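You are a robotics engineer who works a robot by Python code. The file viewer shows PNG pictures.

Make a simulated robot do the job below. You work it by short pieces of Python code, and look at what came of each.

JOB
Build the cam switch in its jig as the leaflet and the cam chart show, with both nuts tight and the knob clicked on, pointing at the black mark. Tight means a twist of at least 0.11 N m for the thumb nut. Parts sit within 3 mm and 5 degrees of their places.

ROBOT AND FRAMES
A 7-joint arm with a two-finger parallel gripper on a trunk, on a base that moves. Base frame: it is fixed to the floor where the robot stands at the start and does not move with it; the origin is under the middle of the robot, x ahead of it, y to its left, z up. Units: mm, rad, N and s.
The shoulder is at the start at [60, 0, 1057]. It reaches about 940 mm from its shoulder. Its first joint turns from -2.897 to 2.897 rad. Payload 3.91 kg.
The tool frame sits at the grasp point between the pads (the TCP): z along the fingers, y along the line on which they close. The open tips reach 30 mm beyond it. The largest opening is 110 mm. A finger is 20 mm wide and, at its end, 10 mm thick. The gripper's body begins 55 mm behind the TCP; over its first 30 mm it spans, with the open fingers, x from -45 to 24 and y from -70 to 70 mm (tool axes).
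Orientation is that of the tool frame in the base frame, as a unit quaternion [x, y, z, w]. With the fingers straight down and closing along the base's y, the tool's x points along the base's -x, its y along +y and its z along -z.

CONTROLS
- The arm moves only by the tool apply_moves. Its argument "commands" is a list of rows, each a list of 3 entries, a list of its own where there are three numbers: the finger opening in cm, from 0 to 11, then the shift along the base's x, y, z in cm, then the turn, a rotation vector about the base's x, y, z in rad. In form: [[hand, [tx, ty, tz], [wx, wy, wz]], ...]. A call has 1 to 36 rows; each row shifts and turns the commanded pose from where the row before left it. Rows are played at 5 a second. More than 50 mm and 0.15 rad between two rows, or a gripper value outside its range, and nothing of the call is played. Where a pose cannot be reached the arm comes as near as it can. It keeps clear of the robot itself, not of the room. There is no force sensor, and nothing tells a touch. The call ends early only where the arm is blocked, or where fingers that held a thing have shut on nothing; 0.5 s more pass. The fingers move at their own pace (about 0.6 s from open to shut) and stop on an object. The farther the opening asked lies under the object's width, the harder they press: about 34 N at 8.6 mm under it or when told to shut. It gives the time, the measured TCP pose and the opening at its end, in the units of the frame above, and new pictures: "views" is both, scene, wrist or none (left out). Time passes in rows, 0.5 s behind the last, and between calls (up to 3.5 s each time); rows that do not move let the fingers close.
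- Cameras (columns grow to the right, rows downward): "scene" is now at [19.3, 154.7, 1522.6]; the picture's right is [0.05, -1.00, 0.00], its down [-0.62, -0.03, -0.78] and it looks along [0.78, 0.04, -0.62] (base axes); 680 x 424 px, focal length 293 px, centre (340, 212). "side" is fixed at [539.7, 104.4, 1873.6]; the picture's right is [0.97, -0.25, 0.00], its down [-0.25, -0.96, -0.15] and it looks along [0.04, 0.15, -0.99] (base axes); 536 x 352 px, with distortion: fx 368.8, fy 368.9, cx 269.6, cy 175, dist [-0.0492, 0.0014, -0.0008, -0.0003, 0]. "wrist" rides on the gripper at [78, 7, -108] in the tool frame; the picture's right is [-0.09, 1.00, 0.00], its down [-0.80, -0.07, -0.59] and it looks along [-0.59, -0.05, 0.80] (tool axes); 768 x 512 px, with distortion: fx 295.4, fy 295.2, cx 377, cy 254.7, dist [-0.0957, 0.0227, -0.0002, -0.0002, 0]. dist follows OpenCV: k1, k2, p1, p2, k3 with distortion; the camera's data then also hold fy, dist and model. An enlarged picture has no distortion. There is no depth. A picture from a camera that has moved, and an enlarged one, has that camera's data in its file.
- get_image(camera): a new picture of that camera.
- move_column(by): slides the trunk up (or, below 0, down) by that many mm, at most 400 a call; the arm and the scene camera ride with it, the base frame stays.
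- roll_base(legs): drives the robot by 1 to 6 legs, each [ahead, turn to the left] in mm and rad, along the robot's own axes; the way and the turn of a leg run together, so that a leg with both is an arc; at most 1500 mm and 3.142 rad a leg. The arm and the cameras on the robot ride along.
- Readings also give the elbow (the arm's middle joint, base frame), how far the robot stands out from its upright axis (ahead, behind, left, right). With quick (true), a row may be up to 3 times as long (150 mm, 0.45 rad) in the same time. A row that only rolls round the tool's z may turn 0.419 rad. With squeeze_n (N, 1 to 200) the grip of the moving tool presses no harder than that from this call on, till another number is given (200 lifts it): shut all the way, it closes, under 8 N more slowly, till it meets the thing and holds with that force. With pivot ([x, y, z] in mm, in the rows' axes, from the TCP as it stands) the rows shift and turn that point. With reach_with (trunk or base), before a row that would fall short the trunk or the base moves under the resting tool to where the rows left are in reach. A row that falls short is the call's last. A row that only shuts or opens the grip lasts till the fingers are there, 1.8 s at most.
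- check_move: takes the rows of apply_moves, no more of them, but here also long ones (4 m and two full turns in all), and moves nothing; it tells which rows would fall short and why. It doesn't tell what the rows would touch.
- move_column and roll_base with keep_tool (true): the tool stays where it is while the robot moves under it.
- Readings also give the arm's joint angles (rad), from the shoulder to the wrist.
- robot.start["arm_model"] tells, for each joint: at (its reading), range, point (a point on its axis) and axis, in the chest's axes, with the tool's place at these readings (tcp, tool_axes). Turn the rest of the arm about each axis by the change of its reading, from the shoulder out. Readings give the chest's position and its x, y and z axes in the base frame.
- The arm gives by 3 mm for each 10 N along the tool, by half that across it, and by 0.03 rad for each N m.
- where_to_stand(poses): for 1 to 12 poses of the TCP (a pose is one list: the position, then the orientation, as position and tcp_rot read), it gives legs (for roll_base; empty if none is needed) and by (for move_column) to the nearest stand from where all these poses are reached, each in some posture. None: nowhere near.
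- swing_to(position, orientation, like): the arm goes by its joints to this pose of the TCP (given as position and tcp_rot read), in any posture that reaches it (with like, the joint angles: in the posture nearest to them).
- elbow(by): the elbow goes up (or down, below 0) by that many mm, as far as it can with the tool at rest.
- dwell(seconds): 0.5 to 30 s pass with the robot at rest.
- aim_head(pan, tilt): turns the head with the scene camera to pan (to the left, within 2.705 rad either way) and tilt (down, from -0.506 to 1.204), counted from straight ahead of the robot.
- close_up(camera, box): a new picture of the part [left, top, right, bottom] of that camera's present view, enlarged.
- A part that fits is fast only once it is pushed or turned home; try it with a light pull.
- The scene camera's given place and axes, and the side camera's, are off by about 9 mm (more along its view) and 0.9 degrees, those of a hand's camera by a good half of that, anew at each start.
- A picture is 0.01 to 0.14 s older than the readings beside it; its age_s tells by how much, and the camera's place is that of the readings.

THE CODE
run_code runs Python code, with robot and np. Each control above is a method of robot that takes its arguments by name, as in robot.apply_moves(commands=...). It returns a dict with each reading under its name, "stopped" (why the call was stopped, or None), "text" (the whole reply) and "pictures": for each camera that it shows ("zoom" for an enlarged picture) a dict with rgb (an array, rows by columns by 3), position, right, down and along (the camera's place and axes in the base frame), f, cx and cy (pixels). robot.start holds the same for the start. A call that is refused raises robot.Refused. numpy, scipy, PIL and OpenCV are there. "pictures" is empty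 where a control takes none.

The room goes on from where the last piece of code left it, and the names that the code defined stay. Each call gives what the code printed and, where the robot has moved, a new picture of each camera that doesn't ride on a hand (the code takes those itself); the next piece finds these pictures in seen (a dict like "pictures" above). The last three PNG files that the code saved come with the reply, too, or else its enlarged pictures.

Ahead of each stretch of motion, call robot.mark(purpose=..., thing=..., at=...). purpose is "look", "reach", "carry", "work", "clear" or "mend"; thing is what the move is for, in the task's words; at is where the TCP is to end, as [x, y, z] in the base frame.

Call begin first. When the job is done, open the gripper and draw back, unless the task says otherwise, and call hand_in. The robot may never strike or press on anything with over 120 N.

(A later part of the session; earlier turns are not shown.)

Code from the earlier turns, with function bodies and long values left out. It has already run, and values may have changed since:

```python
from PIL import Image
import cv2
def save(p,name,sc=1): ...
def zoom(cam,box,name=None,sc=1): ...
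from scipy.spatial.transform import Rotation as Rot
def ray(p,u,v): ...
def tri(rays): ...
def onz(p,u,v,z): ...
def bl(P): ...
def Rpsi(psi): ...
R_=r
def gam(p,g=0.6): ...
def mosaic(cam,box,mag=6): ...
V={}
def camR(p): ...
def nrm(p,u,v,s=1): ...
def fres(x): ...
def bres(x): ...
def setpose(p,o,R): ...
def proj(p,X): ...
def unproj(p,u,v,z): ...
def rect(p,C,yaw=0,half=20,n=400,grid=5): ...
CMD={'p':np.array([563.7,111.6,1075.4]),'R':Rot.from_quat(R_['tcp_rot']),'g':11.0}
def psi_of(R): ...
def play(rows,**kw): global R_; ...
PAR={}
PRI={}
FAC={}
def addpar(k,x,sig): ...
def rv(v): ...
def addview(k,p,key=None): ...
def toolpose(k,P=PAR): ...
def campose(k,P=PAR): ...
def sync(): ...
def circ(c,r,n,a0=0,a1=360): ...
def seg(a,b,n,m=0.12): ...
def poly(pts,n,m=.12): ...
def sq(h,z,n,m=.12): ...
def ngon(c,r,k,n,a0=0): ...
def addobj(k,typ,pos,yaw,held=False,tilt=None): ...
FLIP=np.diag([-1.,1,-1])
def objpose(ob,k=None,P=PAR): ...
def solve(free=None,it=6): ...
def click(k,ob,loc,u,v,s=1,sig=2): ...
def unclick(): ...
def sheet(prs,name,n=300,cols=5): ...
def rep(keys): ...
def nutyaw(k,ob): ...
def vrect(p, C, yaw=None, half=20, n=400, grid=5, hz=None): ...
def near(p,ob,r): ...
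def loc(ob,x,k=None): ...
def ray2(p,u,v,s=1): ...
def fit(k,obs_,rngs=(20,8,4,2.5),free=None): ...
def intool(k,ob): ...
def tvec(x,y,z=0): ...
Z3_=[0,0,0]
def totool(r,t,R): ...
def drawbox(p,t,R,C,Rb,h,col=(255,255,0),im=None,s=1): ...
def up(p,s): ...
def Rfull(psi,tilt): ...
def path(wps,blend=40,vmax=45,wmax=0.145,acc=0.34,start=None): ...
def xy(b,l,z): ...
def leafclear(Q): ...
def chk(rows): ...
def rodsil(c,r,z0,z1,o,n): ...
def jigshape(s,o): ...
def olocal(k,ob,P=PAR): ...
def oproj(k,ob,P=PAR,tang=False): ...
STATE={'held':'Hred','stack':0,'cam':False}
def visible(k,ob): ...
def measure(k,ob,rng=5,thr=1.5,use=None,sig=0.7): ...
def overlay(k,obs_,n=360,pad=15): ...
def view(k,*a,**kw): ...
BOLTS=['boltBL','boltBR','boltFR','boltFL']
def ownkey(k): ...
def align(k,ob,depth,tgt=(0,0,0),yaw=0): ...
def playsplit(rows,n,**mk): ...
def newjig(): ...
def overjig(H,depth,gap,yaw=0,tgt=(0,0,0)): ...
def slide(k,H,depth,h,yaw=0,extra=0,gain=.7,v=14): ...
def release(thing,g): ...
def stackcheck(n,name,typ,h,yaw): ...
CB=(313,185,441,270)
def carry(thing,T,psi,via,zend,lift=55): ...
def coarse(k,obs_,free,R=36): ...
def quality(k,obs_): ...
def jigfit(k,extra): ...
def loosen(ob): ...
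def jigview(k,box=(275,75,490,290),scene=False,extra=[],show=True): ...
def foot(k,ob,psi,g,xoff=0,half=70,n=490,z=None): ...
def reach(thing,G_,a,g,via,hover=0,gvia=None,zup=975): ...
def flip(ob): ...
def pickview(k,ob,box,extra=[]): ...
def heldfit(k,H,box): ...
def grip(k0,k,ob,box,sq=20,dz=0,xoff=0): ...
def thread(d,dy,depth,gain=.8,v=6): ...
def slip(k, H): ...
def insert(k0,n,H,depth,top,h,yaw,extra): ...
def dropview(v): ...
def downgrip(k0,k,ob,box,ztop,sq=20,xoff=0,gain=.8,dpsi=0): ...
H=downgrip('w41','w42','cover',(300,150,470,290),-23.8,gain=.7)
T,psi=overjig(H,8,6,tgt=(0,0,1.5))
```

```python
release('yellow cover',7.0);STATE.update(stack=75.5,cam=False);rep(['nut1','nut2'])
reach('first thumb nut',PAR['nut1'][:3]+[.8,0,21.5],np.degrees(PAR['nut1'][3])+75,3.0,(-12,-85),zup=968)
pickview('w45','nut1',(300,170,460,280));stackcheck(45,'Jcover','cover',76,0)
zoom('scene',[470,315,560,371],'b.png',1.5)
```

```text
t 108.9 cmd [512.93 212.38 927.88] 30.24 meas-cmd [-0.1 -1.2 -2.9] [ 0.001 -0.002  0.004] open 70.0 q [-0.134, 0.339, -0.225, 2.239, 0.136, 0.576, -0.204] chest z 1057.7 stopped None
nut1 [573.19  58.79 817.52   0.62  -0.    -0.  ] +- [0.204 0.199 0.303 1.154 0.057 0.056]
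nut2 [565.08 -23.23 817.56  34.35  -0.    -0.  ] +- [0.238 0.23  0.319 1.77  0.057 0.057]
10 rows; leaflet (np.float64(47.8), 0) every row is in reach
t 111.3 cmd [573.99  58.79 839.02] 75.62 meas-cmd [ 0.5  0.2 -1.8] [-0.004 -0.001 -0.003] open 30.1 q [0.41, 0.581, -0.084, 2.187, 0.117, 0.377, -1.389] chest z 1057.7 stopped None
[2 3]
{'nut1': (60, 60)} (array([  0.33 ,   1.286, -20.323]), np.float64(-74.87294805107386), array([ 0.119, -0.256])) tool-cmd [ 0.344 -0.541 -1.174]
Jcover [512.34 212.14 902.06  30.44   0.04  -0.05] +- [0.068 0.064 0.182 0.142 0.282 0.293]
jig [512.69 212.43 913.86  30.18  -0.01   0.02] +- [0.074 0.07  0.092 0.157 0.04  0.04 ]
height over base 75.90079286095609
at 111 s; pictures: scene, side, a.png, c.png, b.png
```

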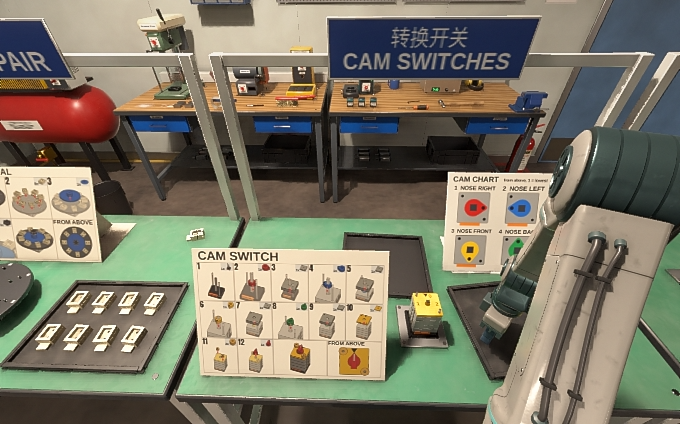

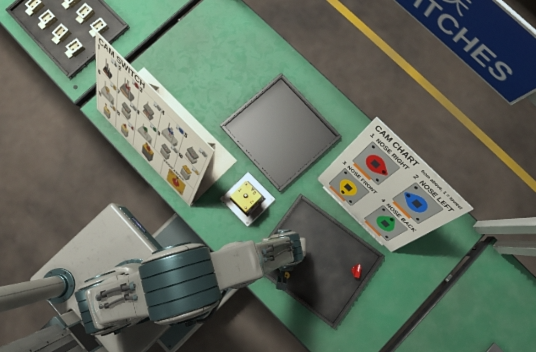

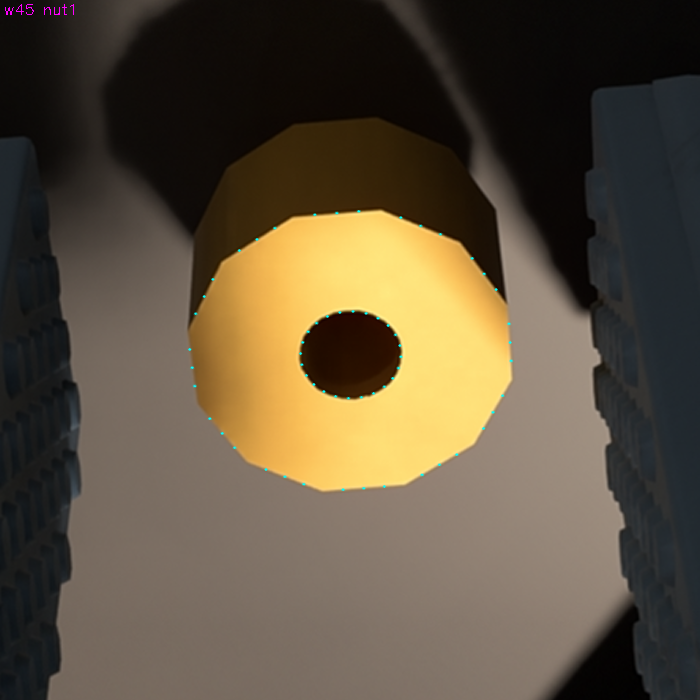

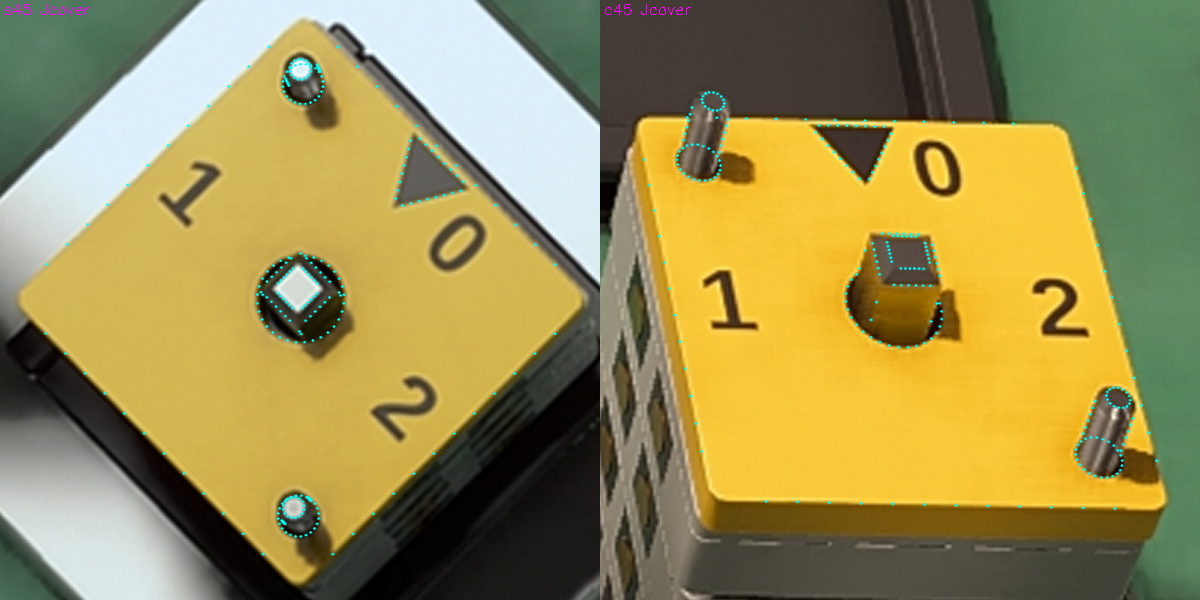

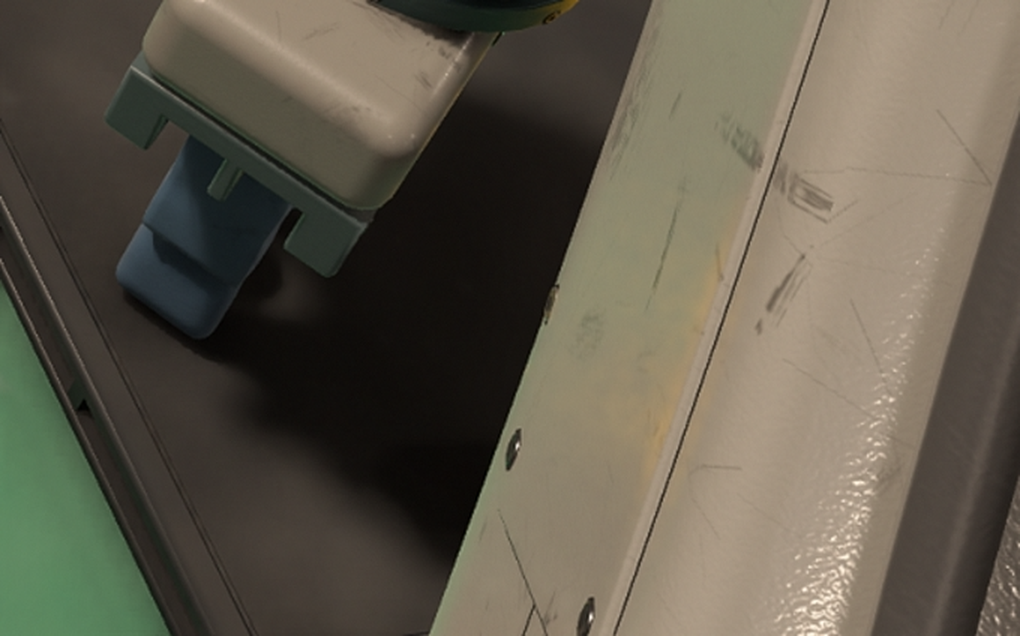

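```python
H=grip('w45','w46','nut1',CB,dz=.5);assert 15<R_['opening']<19
FR=(-22.45,-22.45,1.5);BL=(22.45,22.45,1.5)
def overrod(H,rod,psi,gap,depth=15): return loc('jig',rod)+[0,0,gap]-Rpsi(psi).apply(FLIP@(PAR[H][:3]+[0,0,-depth]))
T=overrod(H,FR,150,6);T[:2]+=[.4,.7];print(T)
carry('first thumb nut',T,150,(-24,-90),940)
jigview('w47',box=(265,100,510,290),scene=True,extra=['Jcover']);align('w47',H,15,tgt=FR)
```

```text
t 112.1 cmd [573.06  59.3  839.52] 75.62 meas-cmd [-0.2  0.3 -1.4] [-0.004 -0.001 -0.003] open 16.4 q [0.408, 0.579, -0.086, 2.189, 0.117, 0.377, -1.386] chest z 1057.7 stopped None
[0 1]
Hnut1 [  0.06  -0.02 -20.77 -68.46  -0.07   0.03] +- [0.27  0.038 0.458 1.73  0.512 0.472]
{'Hnut1': (44, 46)}
[505.011 182.39  957.135]
12 rows; leaflet (np.float64(78.1), 12) every row is in reach
t 115.0 cmd [505.01 182.39 957.14] 150.0 meas-cmd [-3.1  0.2 -1.7] [-0.  0. -0.] open 16.0 q [0.36, 0.232, 0.257, 2.281, -0.096, 0.639, -2.131] chest z 1057.7 stopped None
shift [ 8 21]
{'jig': (77, 79), 'boltBL': (12, 24), 'boltBR': (0, 24), 'boltFR': (24, 24), 'boltFL': (0, 0), 'Jcover': (83, 108), 'Hnut1': (44, 44)}
w47 [ 1.956 -0.762  0.083 -0.001 -0.001 -0.001] +- [0.128 0.109 0.119 0.001 0.001 0.001]
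jig [512.49 212.51 913.83  30.15  -0.01   0.03] +- [0.091 0.094 0.079 0.09  0.039 0.04 ]
Hnut1 [  0.02  -0.   -20.69 -68.46  -0.1    0.07] +- [0.091 0.024 0.156 1.236 0.44  0.296]
Jcover [512.12 212.22 902.12  30.63   0.08  -0.06] +- [0.082 0.087 0.076 0.068 0.087 0.101]
to go [ 0.54 -0.42 -4.18] (b,l) [ 0.26 -0.64] yaw -51.4 axis b,l [-0.003  0.001] tool-cmd [-1.26 -0.15 -1.92]
at 115 s; pictures: scene, side, c.png, b.png, a.png
```

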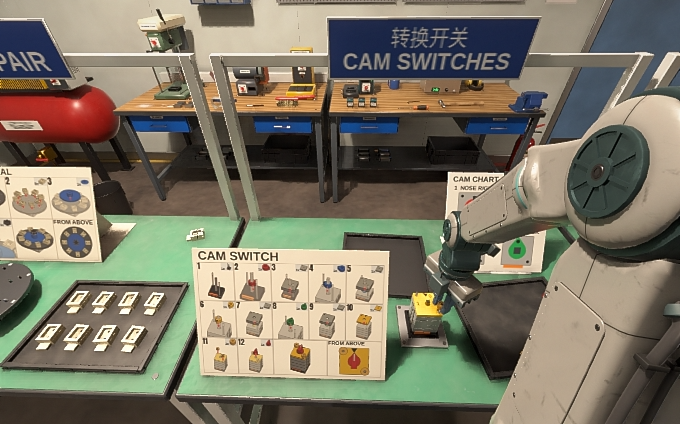

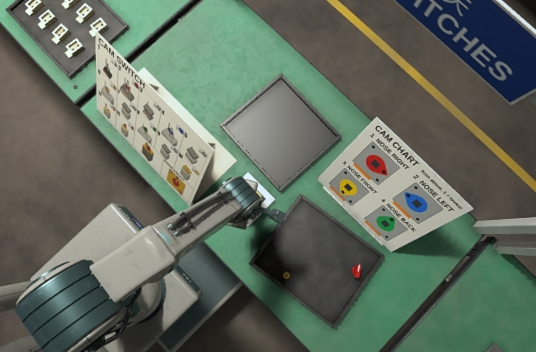

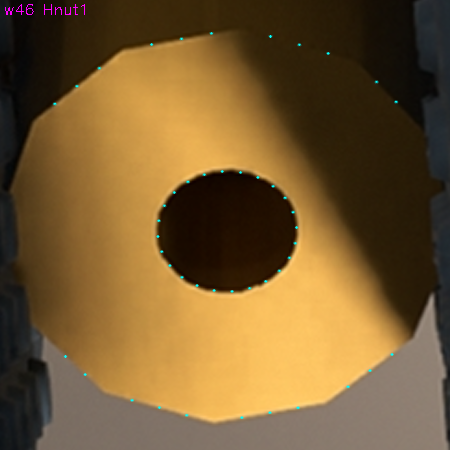

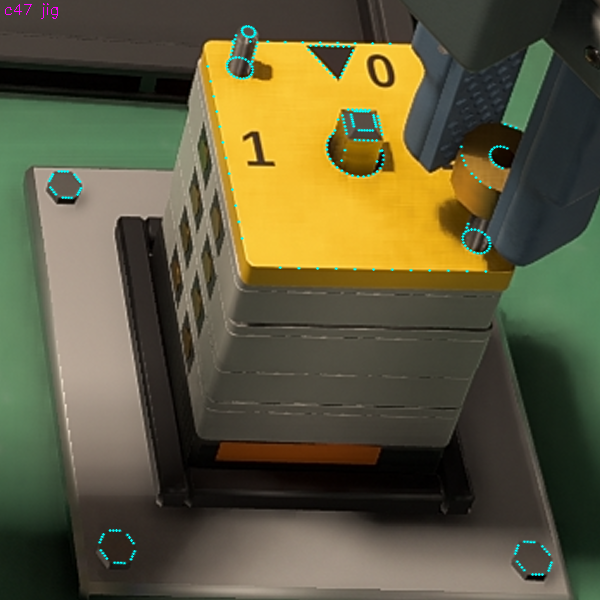

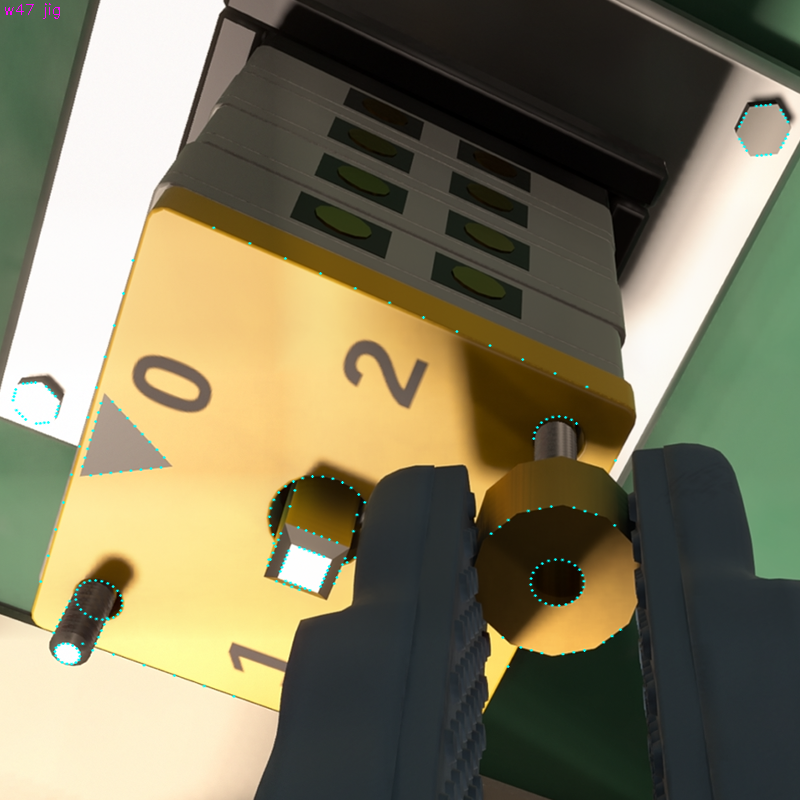

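```python
NB=(265,100,510,290)
d,_=align('w47',H,15,tgt=FR);thread(d,0,4.5,gain=.8,v=4)
jigview('w48',box=NB,scene=True,extra=['Jcover']);align('w48',H,15,tgt=FR);slip('w48',H)
```

```text
to go [ 0.54 -0.42 -4.18] (b,l) [ 0.26 -0.64] yaw -51.4 axis b,l [-0.003  0.001] tool-cmd [-1.26 -0.15 -1.92]
t 116.4 cmd [505.44 182.05 948.46] 150.0 meas-cmd [-0.4 -0.3 -1. ] [ 0.002 -0.001 -0.   ] open 16.0 q [0.361, 0.251, 0.253, 2.285, -0.103, 0.616, -2.129] chest z 1057.6 stopped None
shift [-1 16]
{'jig': (53, 55), 'boltBL': (12, 24), 'boltBR': (0, 24), 'boltFR': (24, 24), 'boltFL': (0, 0), 'Jcover': (73, 95), 'Hnut1': (44, 44)}
w48 [ 1.231 -0.944 -0.693 -0.001 -0.    -0.   ] +- [0.118 0.105 0.112 0.001 0.001 0.001]
jig [512.61 212.37 913.87  30.19  -0.01   0.03] +- [0.094 0.094 0.078 0.095 0.039 0.04 ]
Hnut1 [  0.02  -0.   -20.68 -68.49  -0.11   0.1 ] +- [0.055 0.019 0.094 1.    0.388 0.237]
Jcover [512.25 212.1  902.14  30.62   0.08  -0.08] +- [0.083 0.087 0.076 0.084 0.087 0.1  ]
to go [-0.58  0.48  3.9 ] (b,l) [-0.26  0.71] yaw -51.29 axis b,l [-0.003  0.   ] tool-cmd [-0.39 -0.92 -1.3 ]
slip px [0 0]
at 116 s; pictures: scene, side, b.png, a.png
```

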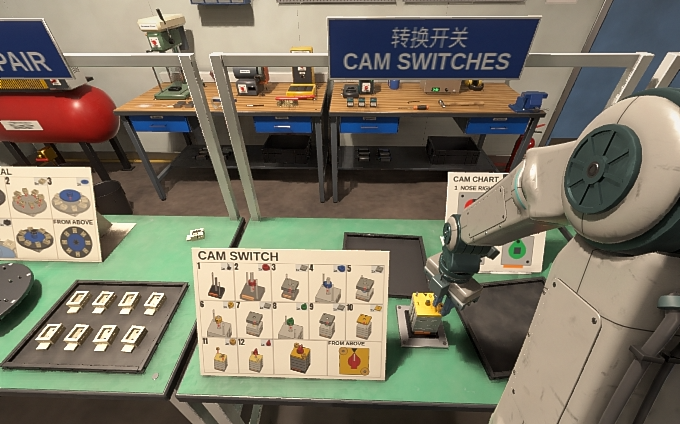

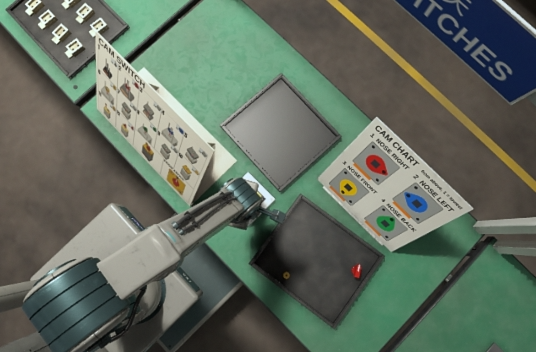

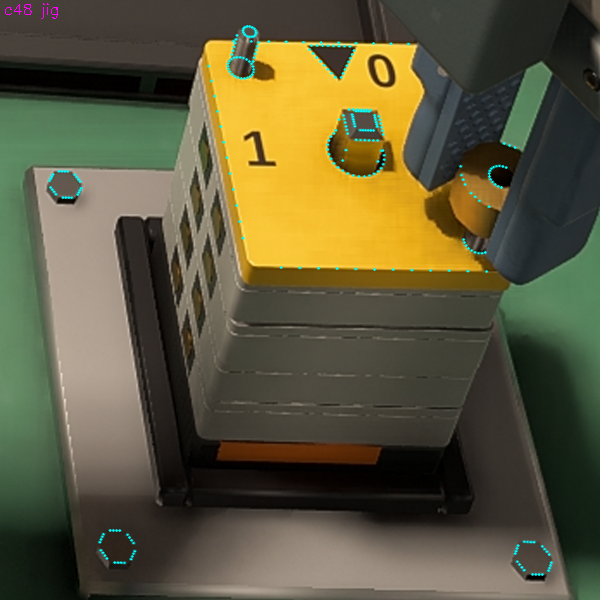

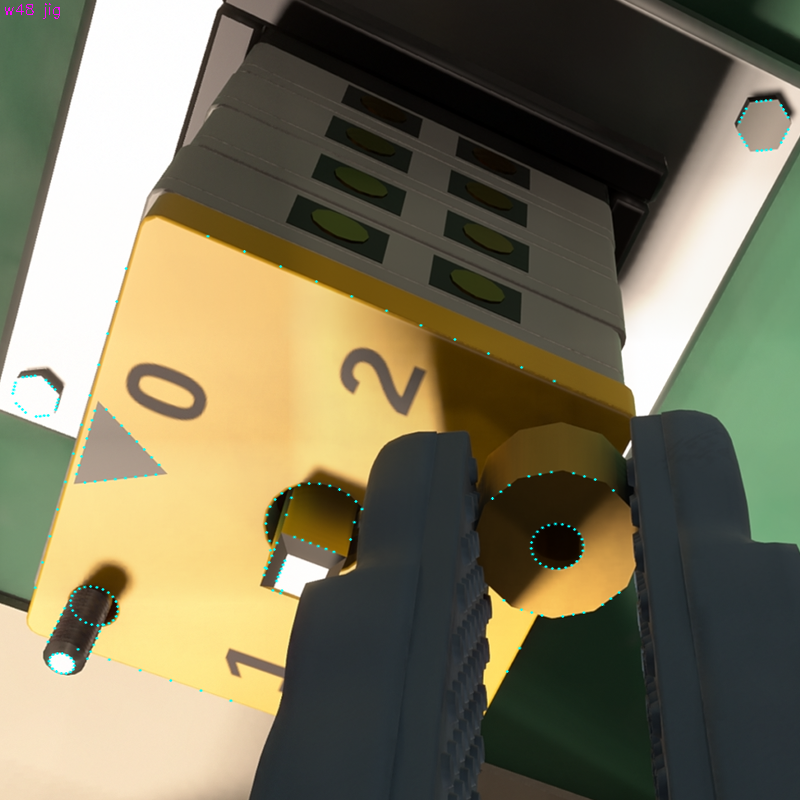

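```python
play(path([(CMD['p']+[-.35,.3,-4],150,0)],vmax=3))
jigview('w49',box=NB,scene=True,extra=['Jcover']);align('w49',H,15,tgt=FR);slip('w49',H)
```

```text
t 117.3 cmd [505.09 182.35 944.46] 150.0 meas-cmd [-1.3 -0.8 -2. ] [ 0.002 -0.001 -0.   ] open 16.0 q [0.358, 0.264, 0.25, 2.288, -0.11, 0.6, -2.122] chest z 1057.7 stopped None
shift [ 3 12]
{'jig': (47, 49), 'boltBL': (12, 24), 'boltBR': (0, 24), 'boltFR': (24, 24), 'boltFL': (0, 0), 'Jcover': (42, 96), 'Hnut1': (43, 44)}
w49 [ 1.477 -0.487 -0.556 -0.001 -0.    -0.   ] +- [0.117 0.104 0.111 0.001 0.001 0.001]
jig [512.94 212.25 913.86  30.19  -0.01   0.02] +- [0.098 0.096 0.079 0.1   0.04  0.04 ]
Hnut1 [  0.04  -0.   -20.71 -68.5   -0.12   0.1 ] +- [0.044 0.017 0.075 0.867 0.351 0.207]
Jcover [512.75 211.99 902.24  30.18   0.06  -0.09] +- [0.089 0.093 0.081 0.106 0.093 0.106]
to go [-0.44  0.23  9.14] (b,l) [-0.26  0.42] yaw -51.28 axis b,l [-0.003 -0.   ] tool-cmd [ 0.15 -1.09 -2.53]
slip px [1 0]
at 117 s; pictures: scene, side, b.png, a.png
```

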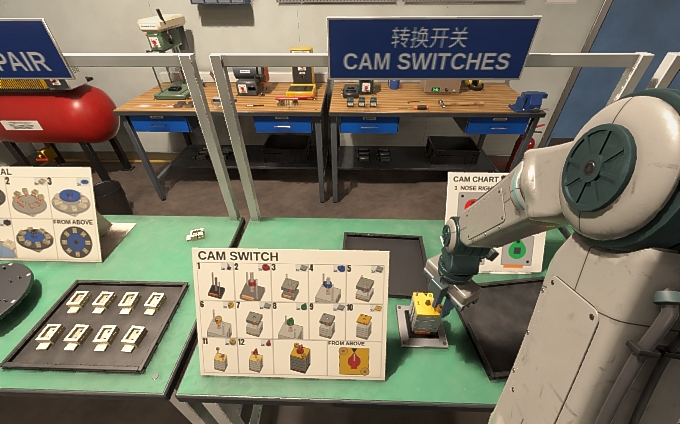

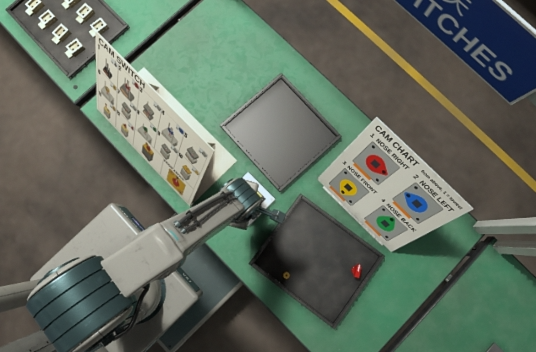

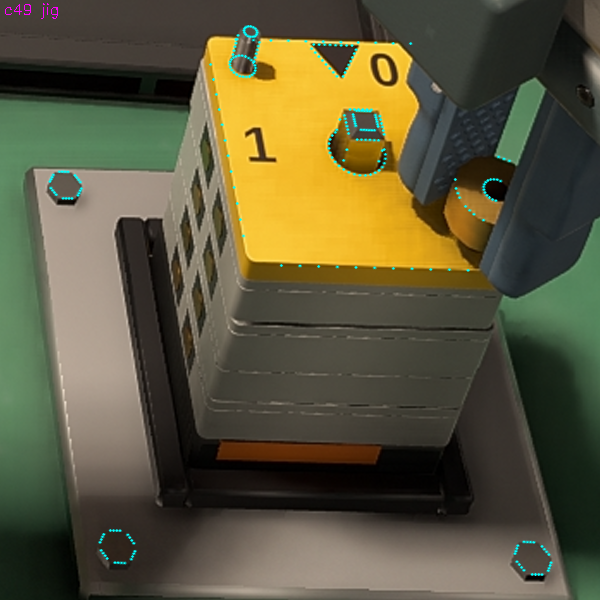

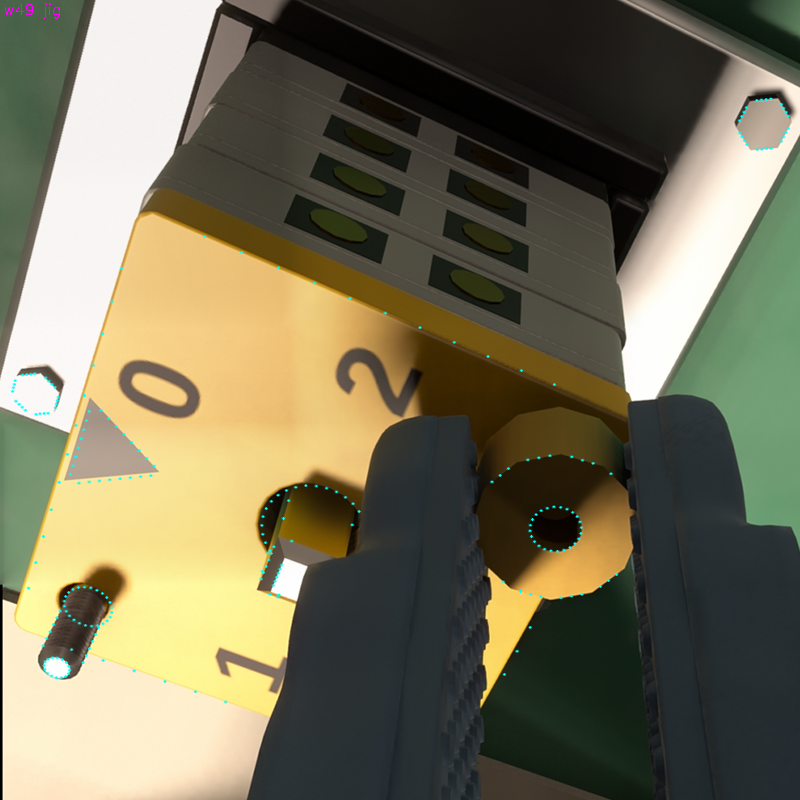

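```python
def crop(k,C,half,n=700):
    c=proj(V[k],C)[0];sc=n/2/half;M=np.array([[sc,0,n/2-sc*c[0]],[0,sc,n/2-sc*c[1]]]);return cv2.warpAffine(V[k]['rgb'],M,(n,n),flags=cv2.INTER_CUBIC)
Cc=np.array([512.5,212.5,870.])
Image.fromarray(np.hstack([crop('c48',Cc,170,750),crop('c49',Cc,170,750)])).save('a.png')
def freefit(k,ob,scene=True):
    loosen(ob);PRI[ob][1][:]=[2,2,2,.03,.03,.03];print(coarse(k,[ob],[ob]))
    vs=[k]+(['c'+k[1:]] if scene else [])
    for rng in (10,6,4,2.5):
        for v in vs: measure(v,ob,rng,sig=max(.7,rng/4))
        solve([ob])
    H=[STATE['held']] if STATE['held'] else []
    for rng in (5,2.5):
        for v in vs:
            for o in [ob,'jig']+BOLTS+H: measure(v,o,rng)
        solve([ob,'jig']+vs+H)
    rep([ob,'jig']);print(quality(k,[ob,'jig']+BOLTS))
PRI['jig'][1][:]=[1,1,1,.02,.02,.02]
freefit('w49','Jcover');sheet([('w49',['Jcover','jig',H]),('c49',['Jcover','jig',H])],'b.png',750);align('w49',H,15,tgt=FR)
```

```text
[-4 -3]
Jcover [513.17 212.15 902.29  29.5    0.24  -0.15] +- [0.09  0.097 0.154 0.09  0.144 0.208]
jig [512.99 212.2  913.99  30.22  -0.03   0.12] +- [0.105 0.106 0.167 0.105 0.309 0.433]
{'Jcover': (80, 97), 'jig': (47, 49), 'boltBL': (12, 24), 'boltBR': (0, 24), 'boltFR': (24, 24), 'boltFL': (0, 0)}
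to go [-0.41  0.2   9.21] (b,l) [-0.25  0.38] yaw -51.26 axis b,l [-0.003  0.   ] tool-cmd [ 0.17 -1.09 -2.48]
at 117 s; pictures: a.png, b.png
```

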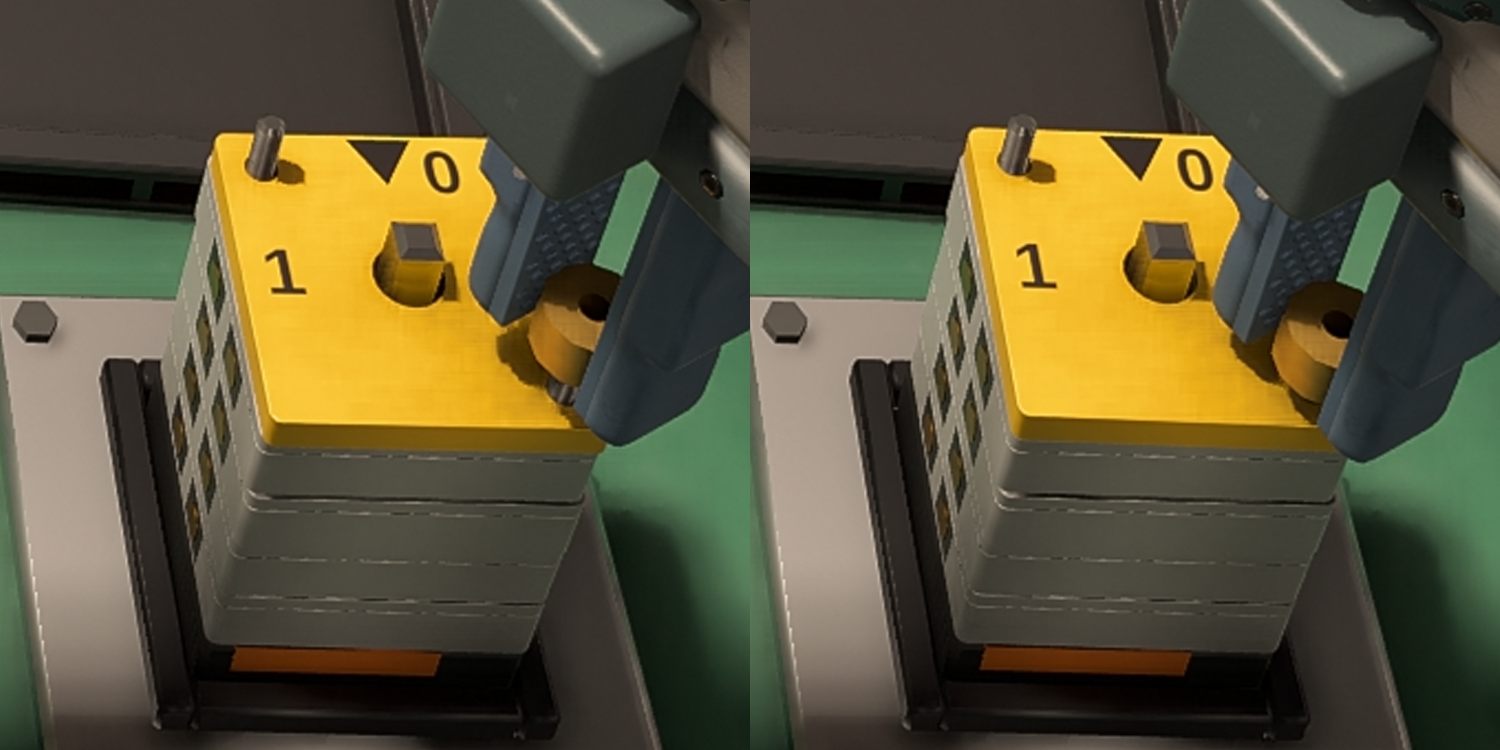

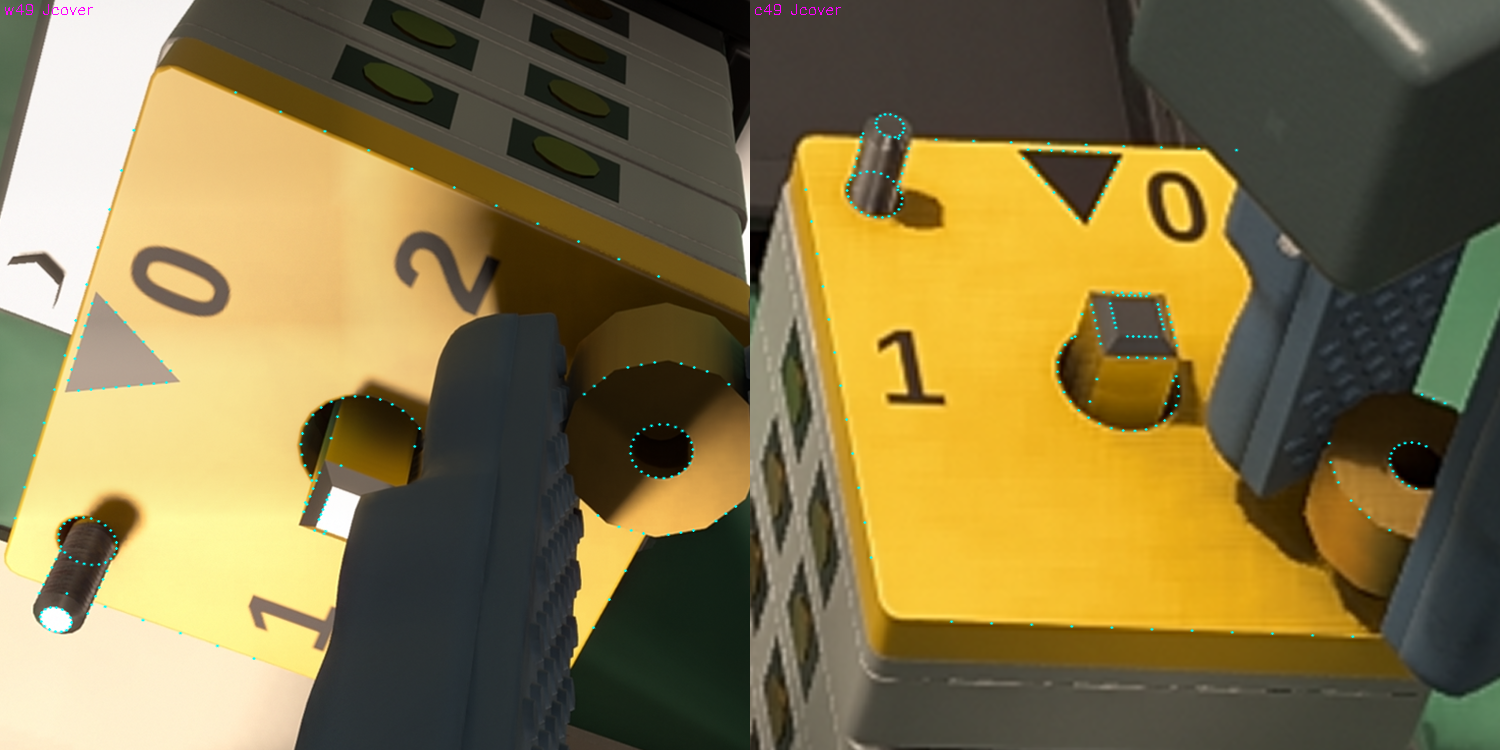

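```python
def nutview(k,rod,scene=False,show=True):
    jigview(k,box=NB,scene=scene,extra=['Jcover'],show=show)
    if STATE['held']:
        d,_=align(k,STATE['held'],15,tgt=rod);slip(k,STATE['held']);return d
play(path([(CMD['p']+[-.25,.15,-4],150,0)],vmax=2.5))
nutview('w50',FR,True)
```

```text
t 118.3 cmd [504.84 182.5  940.46] 150.0 meas-cmd [-1.   0.2  0.4] [-0.002 -0.001 -0.   ] open 16.0 q [0.353, 0.267, 0.248, 2.29, -0.117, 0.595, -2.114] chest z 1057.8 stopped None
shift [ 3 10]
{'jig': (48, 49), 'boltBL': (12, 24), 'boltBR': (0, 24), 'boltFR': (24, 24), 'boltFL': (0, 0), 'Jcover': (79, 98), 'Hnut1': (38, 44)}
w50 [ 1.205 -0.649  0.594  0.    -0.    -0.   ] +- [0.112 0.102 0.103 0.001 0.001 0.001]
jig [512.99 212.34 913.88  30.26  -0.01   0.03] +- [0.096 0.095 0.078 0.099 0.04  0.04 ]
Hnut1 [  0.01  -0.   -20.67 -68.41  -0.09   0.12] +- [0.037 0.015 0.063 0.774 0.323 0.185]
Jcover [513.19 212.28 902.24  29.51   0.21  -0.18] +- [0.082 0.087 0.076 0.08  0.087 0.1  ]
to go [-0.05  0.02 10.07] (b,l) [-0.04  0.04] yaw -51.29 axis b,l [-0.003  0.004] tool-cmd [ 0.01 -0.82  0.52]
slip px [0 0]
at 118 s; pictures: scene, side, b.png, a.png
```

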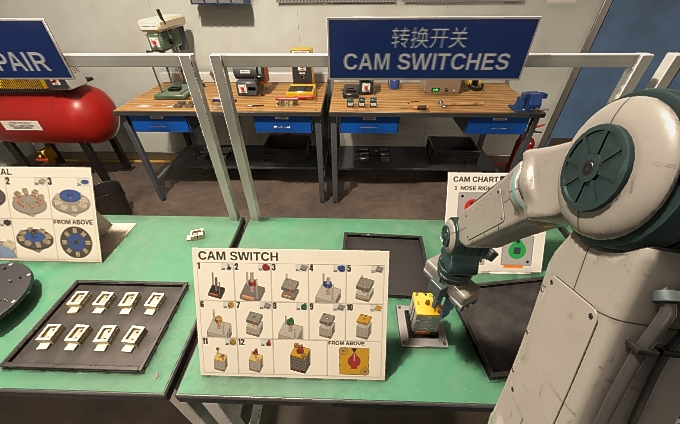

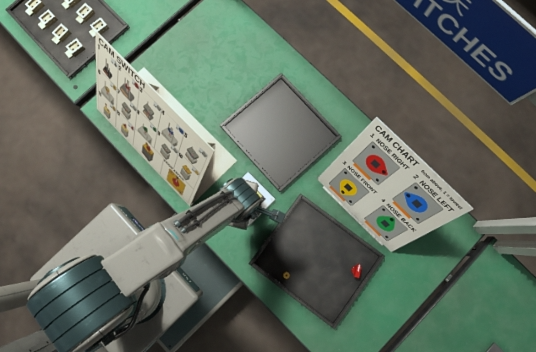

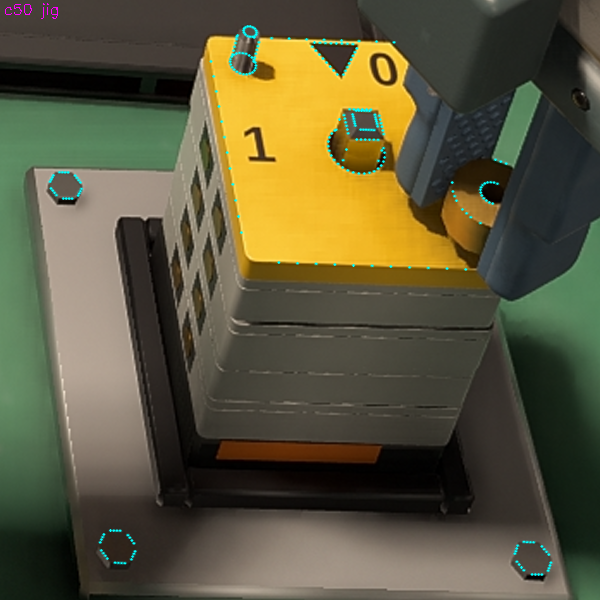

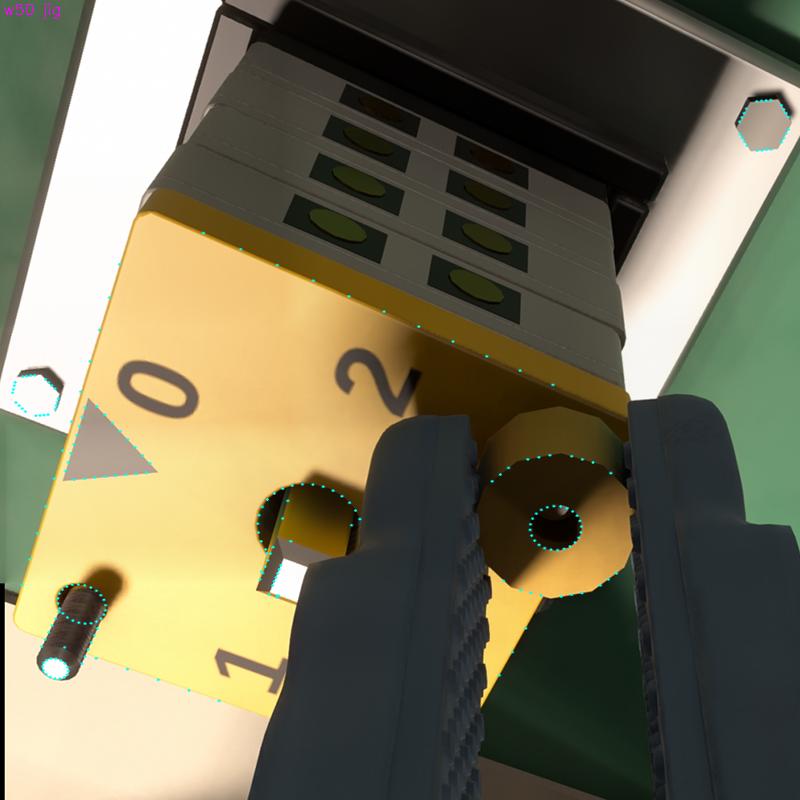

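```python
def rollrows(deg,g,w=0.38):
    tot=np.radians(abs(deg));n=1
    while True:
        v=np.minimum(1,np.minimum(np.arange(1,n+1),np.arange(n,0,-1))*.4)
        if v.sum()*w>=tot:break
        n+=1
    ax=-CMD['R'].as_matrix()[:,2]
    return [[g,Z3_,ax*np.sign(deg)*x] for x in v*tot/v.sum()]
path([(CMD['p'],-90,0)]);rows=rollrows(-240,0,.3);chk(rows)
robot.mark(purpose='work',thing='first thumb nut',at=CMD['p'].tolist())
play(rows);print(R_['elbow'])
nutview('w51',FR,True)
```

```text
16 rows; leaflet (np.float64(30.0), 29) every row is in reach
t 121.9 cmd [504.84 182.5  940.46] -90.0 meas-cmd [-1.1 -1.3 -0.4] [0.003 0.003 0.003] open 16.0 q [-0.45, 0.318, -0.654, 2.288, 0.333, 0.625, 1.634] chest z 1057.4 stopped None
[269.9, 153.5, 1408.9]
shift [-16  11]
{'jig': (49, 82), 'boltBL': (0, 24), 'boltBR': (21, 24), 'boltFR': (0, 0), 'boltFL': (18, 24), 'Jcover': (71, 112), 'Hnut1': (43, 44)}
w51 [ 1.242  0.928  0.017 -0.001 -0.001 -0.   ] +- [0.116 0.109 0.094 0.001 0.001 0.001]
jig [512.95 212.47 913.88  30.27  -0.01   0.02] +- [0.098 0.091 0.088 0.28  0.04  0.04 ]
Hnut1 [  0.02  -0.01 -20.66 -68.41  -0.1    0.12] +- [0.035 0.014 0.06  0.707 0.302 0.17 ]
Jcover [513.16 212.41 902.18  29.43   0.25  -0.17] +- [0.089 0.081 0.077 0.07  0.105 0.101]
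to go [ 0.03 -0.12 10.67] (b,l) [-0.04 -0.12] yaw -171.48 axis b,l [-0.001 -0.006] tool-cmd [ 0.06 -0.74 -0.08]
slip px [0 0]
at 122 s; pictures: scene, side, b.png, a.png
```

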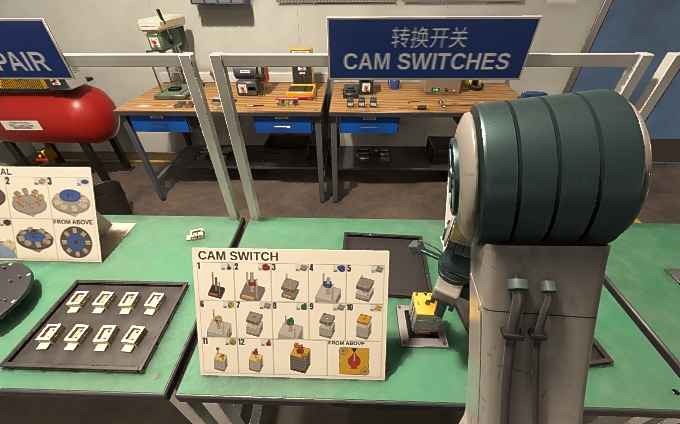

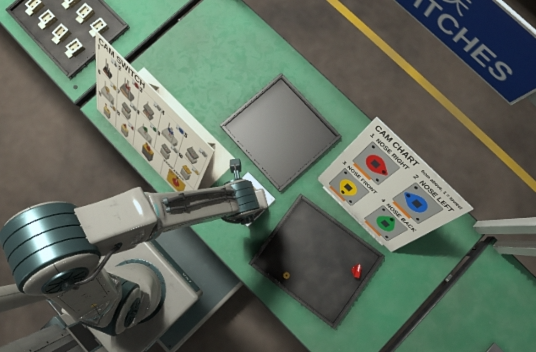

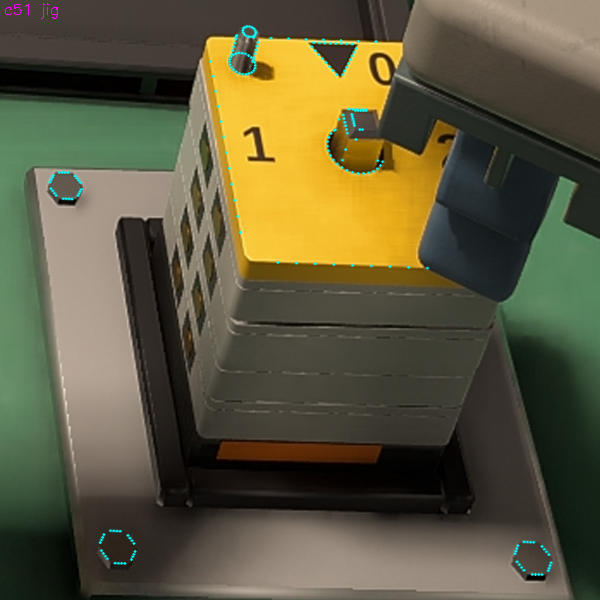

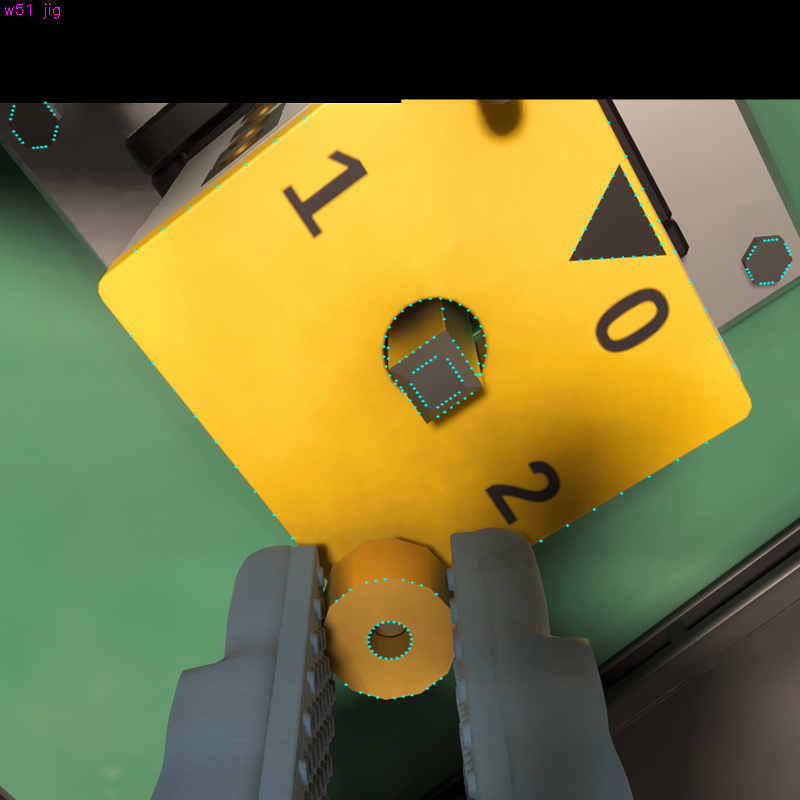

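```python
rows=rollrows(-60,0,.3)+[[2.4,[.03,0,.08],Z3_],[2.4,Z3_,Z3_]]+rollrows(330,2.4,.32);chk(rows)
play(rows);print(R_['elbow']);STATE['held']=None
addobj('Jnut1','nut',loc('jig',FR)+[0,0,15-10.8],-150-68.4,tilt=.005)
def opennut(k,ob,rod,show=True):
    jigview(k,box=NB,extra=['Jcover'],show=False)
    loosen(ob);PRI[ob][0][:2]=loc('jig',rod)[:2];PRI[ob][1][:]=[.15,.15,2,.3,.005,.005];y0=PAR[ob][3]
    coarse(k,[ob],[ob]);best=[]
    for a in range(-15,15):
        PAR[ob][3]=y0+np.radians(a);measure(k,ob,5);best.append(np.log1p(FAC[k,ob][1](PAR)**2).mean())
    PAR[ob][3]=PRI[ob][0][3]=y0+np.radians(np.argmin(best)-15);fit(k,[ob],rngs=(4,2.5),free=[ob]);rep([ob])
    print('nut top over cover',round(PAR[ob][2]-PAR['Jcover'][2],2),'yaw change',round(np.degrees(PAR[ob][3]-y0),1),'in tool',intool(k,ob)[:2])
    if show: sheet([(k,[ob,'Jcover','jig'])],'a.png',800)
opennut('w52','Jnut1',FR)
```

```text
28 rows; leaflet (np.float64(30.0), 29) every row is in reach
t 128.0 cmd [505.14 182.5  941.26] 180.0 meas-cmd [-0.2 -0.2 -1.1] [-0.004  0.     0.   ] open 24.0 q [0.422, 0.276, 0.326, 2.288, -0.161, 0.597, -2.595] chest z 1057.6 stopped None
[307.7, 69.9, 1412.8]
shift [-4 15]
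{'jig': (65, 110), 'boltBL': (0, 24), 'boltBR': (0, 24), 'boltFR': (19, 24), 'boltFL': (0, 0), 'Jcover': (71, 134)}
w52 [ 1.298 -0.413 -0.359  0.    -0.001  0.   ] +- [0.145 0.141 0.144 0.001 0.001 0.001]
jig [512.93 212.69 913.88  30.25  -0.     0.02] +- [0.137 0.129 0.094 0.134 0.04  0.04 ]
Jcover [513.23 212.56 902.16  29.53   0.22  -0.18] +- [0.127 0.123 0.093 0.097 0.101 0.106]
Jnut1 [ 504.75  181.99  919.61 -215.5     0.01   -0.17] +- [0.126 0.028 0.211 1.386 0.264 0.244]
nut top over cover 17.44 yaw change 2.9 in tool (array([  1.535,  -0.286, -19.808]), np.float64(-35.50377335272739))
at 128 s; pictures: scene, side, a.png
```

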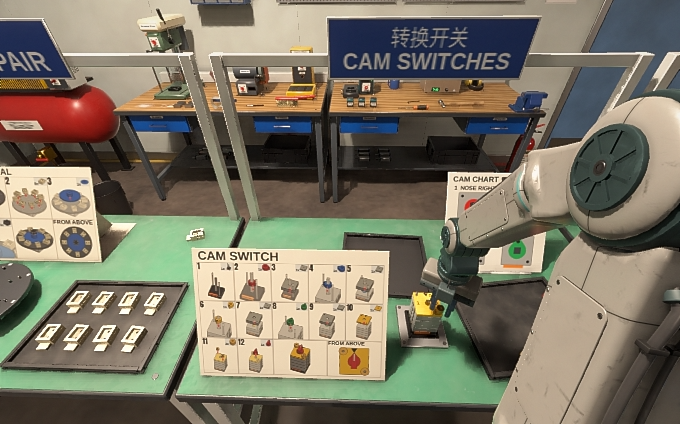

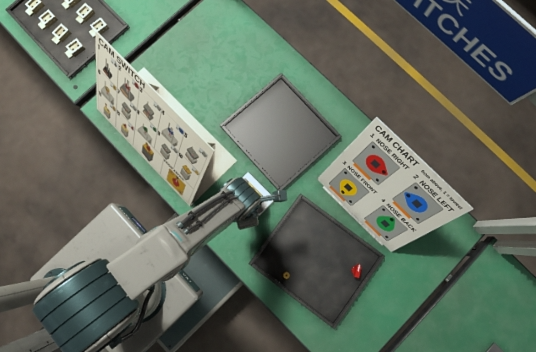

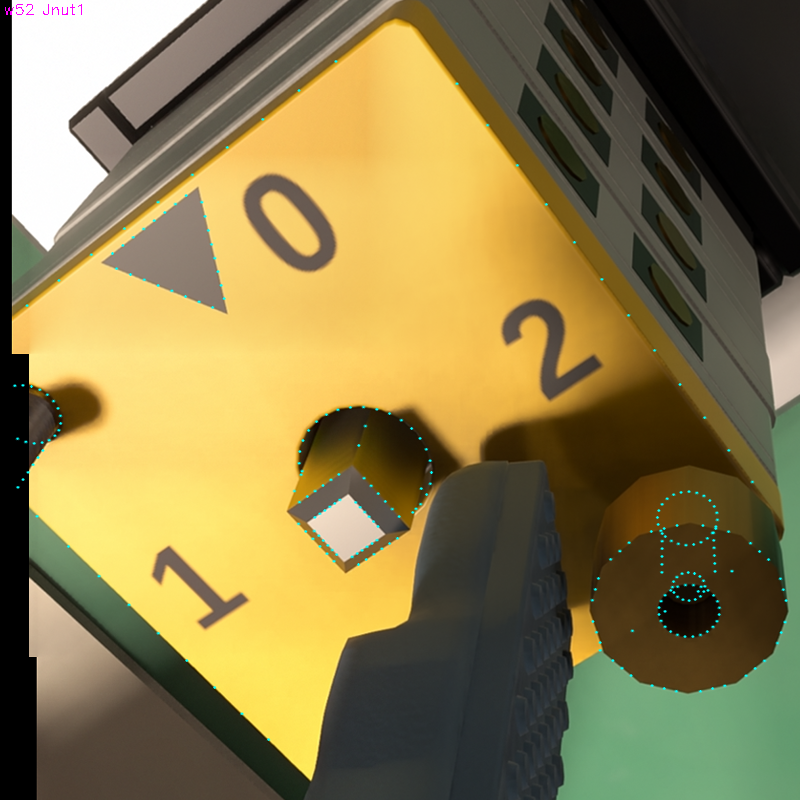

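```python
def heldnut(k,rod,H):
    STATE['held']=None;jigview(k,box=NB,extra=['Jcover'],show=False)
def nutstate(k,ob,rod,turned,show=True):
    PAR[ob][3]+=np.radians(turned);PAR[ob][2]+=turned/360*.8
    opennut(k,ob,rod,show);print('tool yaw - cmd',round((psi_of(Rot.from_matrix(toolpose(k)[1]))-CMD['psi']+180)%360-180,2),'tool-cmd',(toolpose(k)[0]-CMD['p']).round(2))
play([[2.4,[-.08,0,0],Z3_],[0,Z3_,Z3_],[0,[0,0,-.08],Z3_]]+rollrows(-330,0,.36),squeeze_n=20)
nutstate('w53','Jnut1',FR,-330)
```

```text
t 132.8 cmd [504.34 182.5  940.46] -150.0 meas-cmd [-0.  -0.9 -1.3] [ 0.004  0.001 -0.004] open 16.2 q [-0.674, 0.4, -0.923, 2.292, 0.531, 0.67, 2.501] chest z 1057.5 stopped None
shift [-2 28]
{'jig': (90, 110), 'boltBL': (0, 24), 'boltBR': (0, 24), 'boltFR': (24, 24), 'boltFL': (0, 0), 'Jcover': (81, 134)}
w53 [ 1.451  0.387  0.012 -0.     0.001 -0.001] +- [0.139 0.145 0.103 0.001 0.001 0.001]
jig [512.29 212.56 913.87  29.86  -0.     0.02] +- [0.131 0.124 0.087 0.09  0.04  0.04 ]
Jcover [512.5  212.51 902.19  29.73   0.2   -0.17] +- [0.125 0.117 0.087 0.082 0.1   0.1  ]
Jnut1 [ 503.94  181.91  918.89 -534.82    0.09   -0.27] +- [0.123 0.064 0.229 1.798 0.266 0.249]
nut top over cover 16.7 yaw change 10.7 in tool (array([  1.174,  -0.056, -19.966]), np.float64(-24.612548192129022))
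tool yaw - cmd -0.21 tool-cmd [ 0.63 -0.13 -1.6 ]
at 133 s; pictures: scene, side, a.png
```

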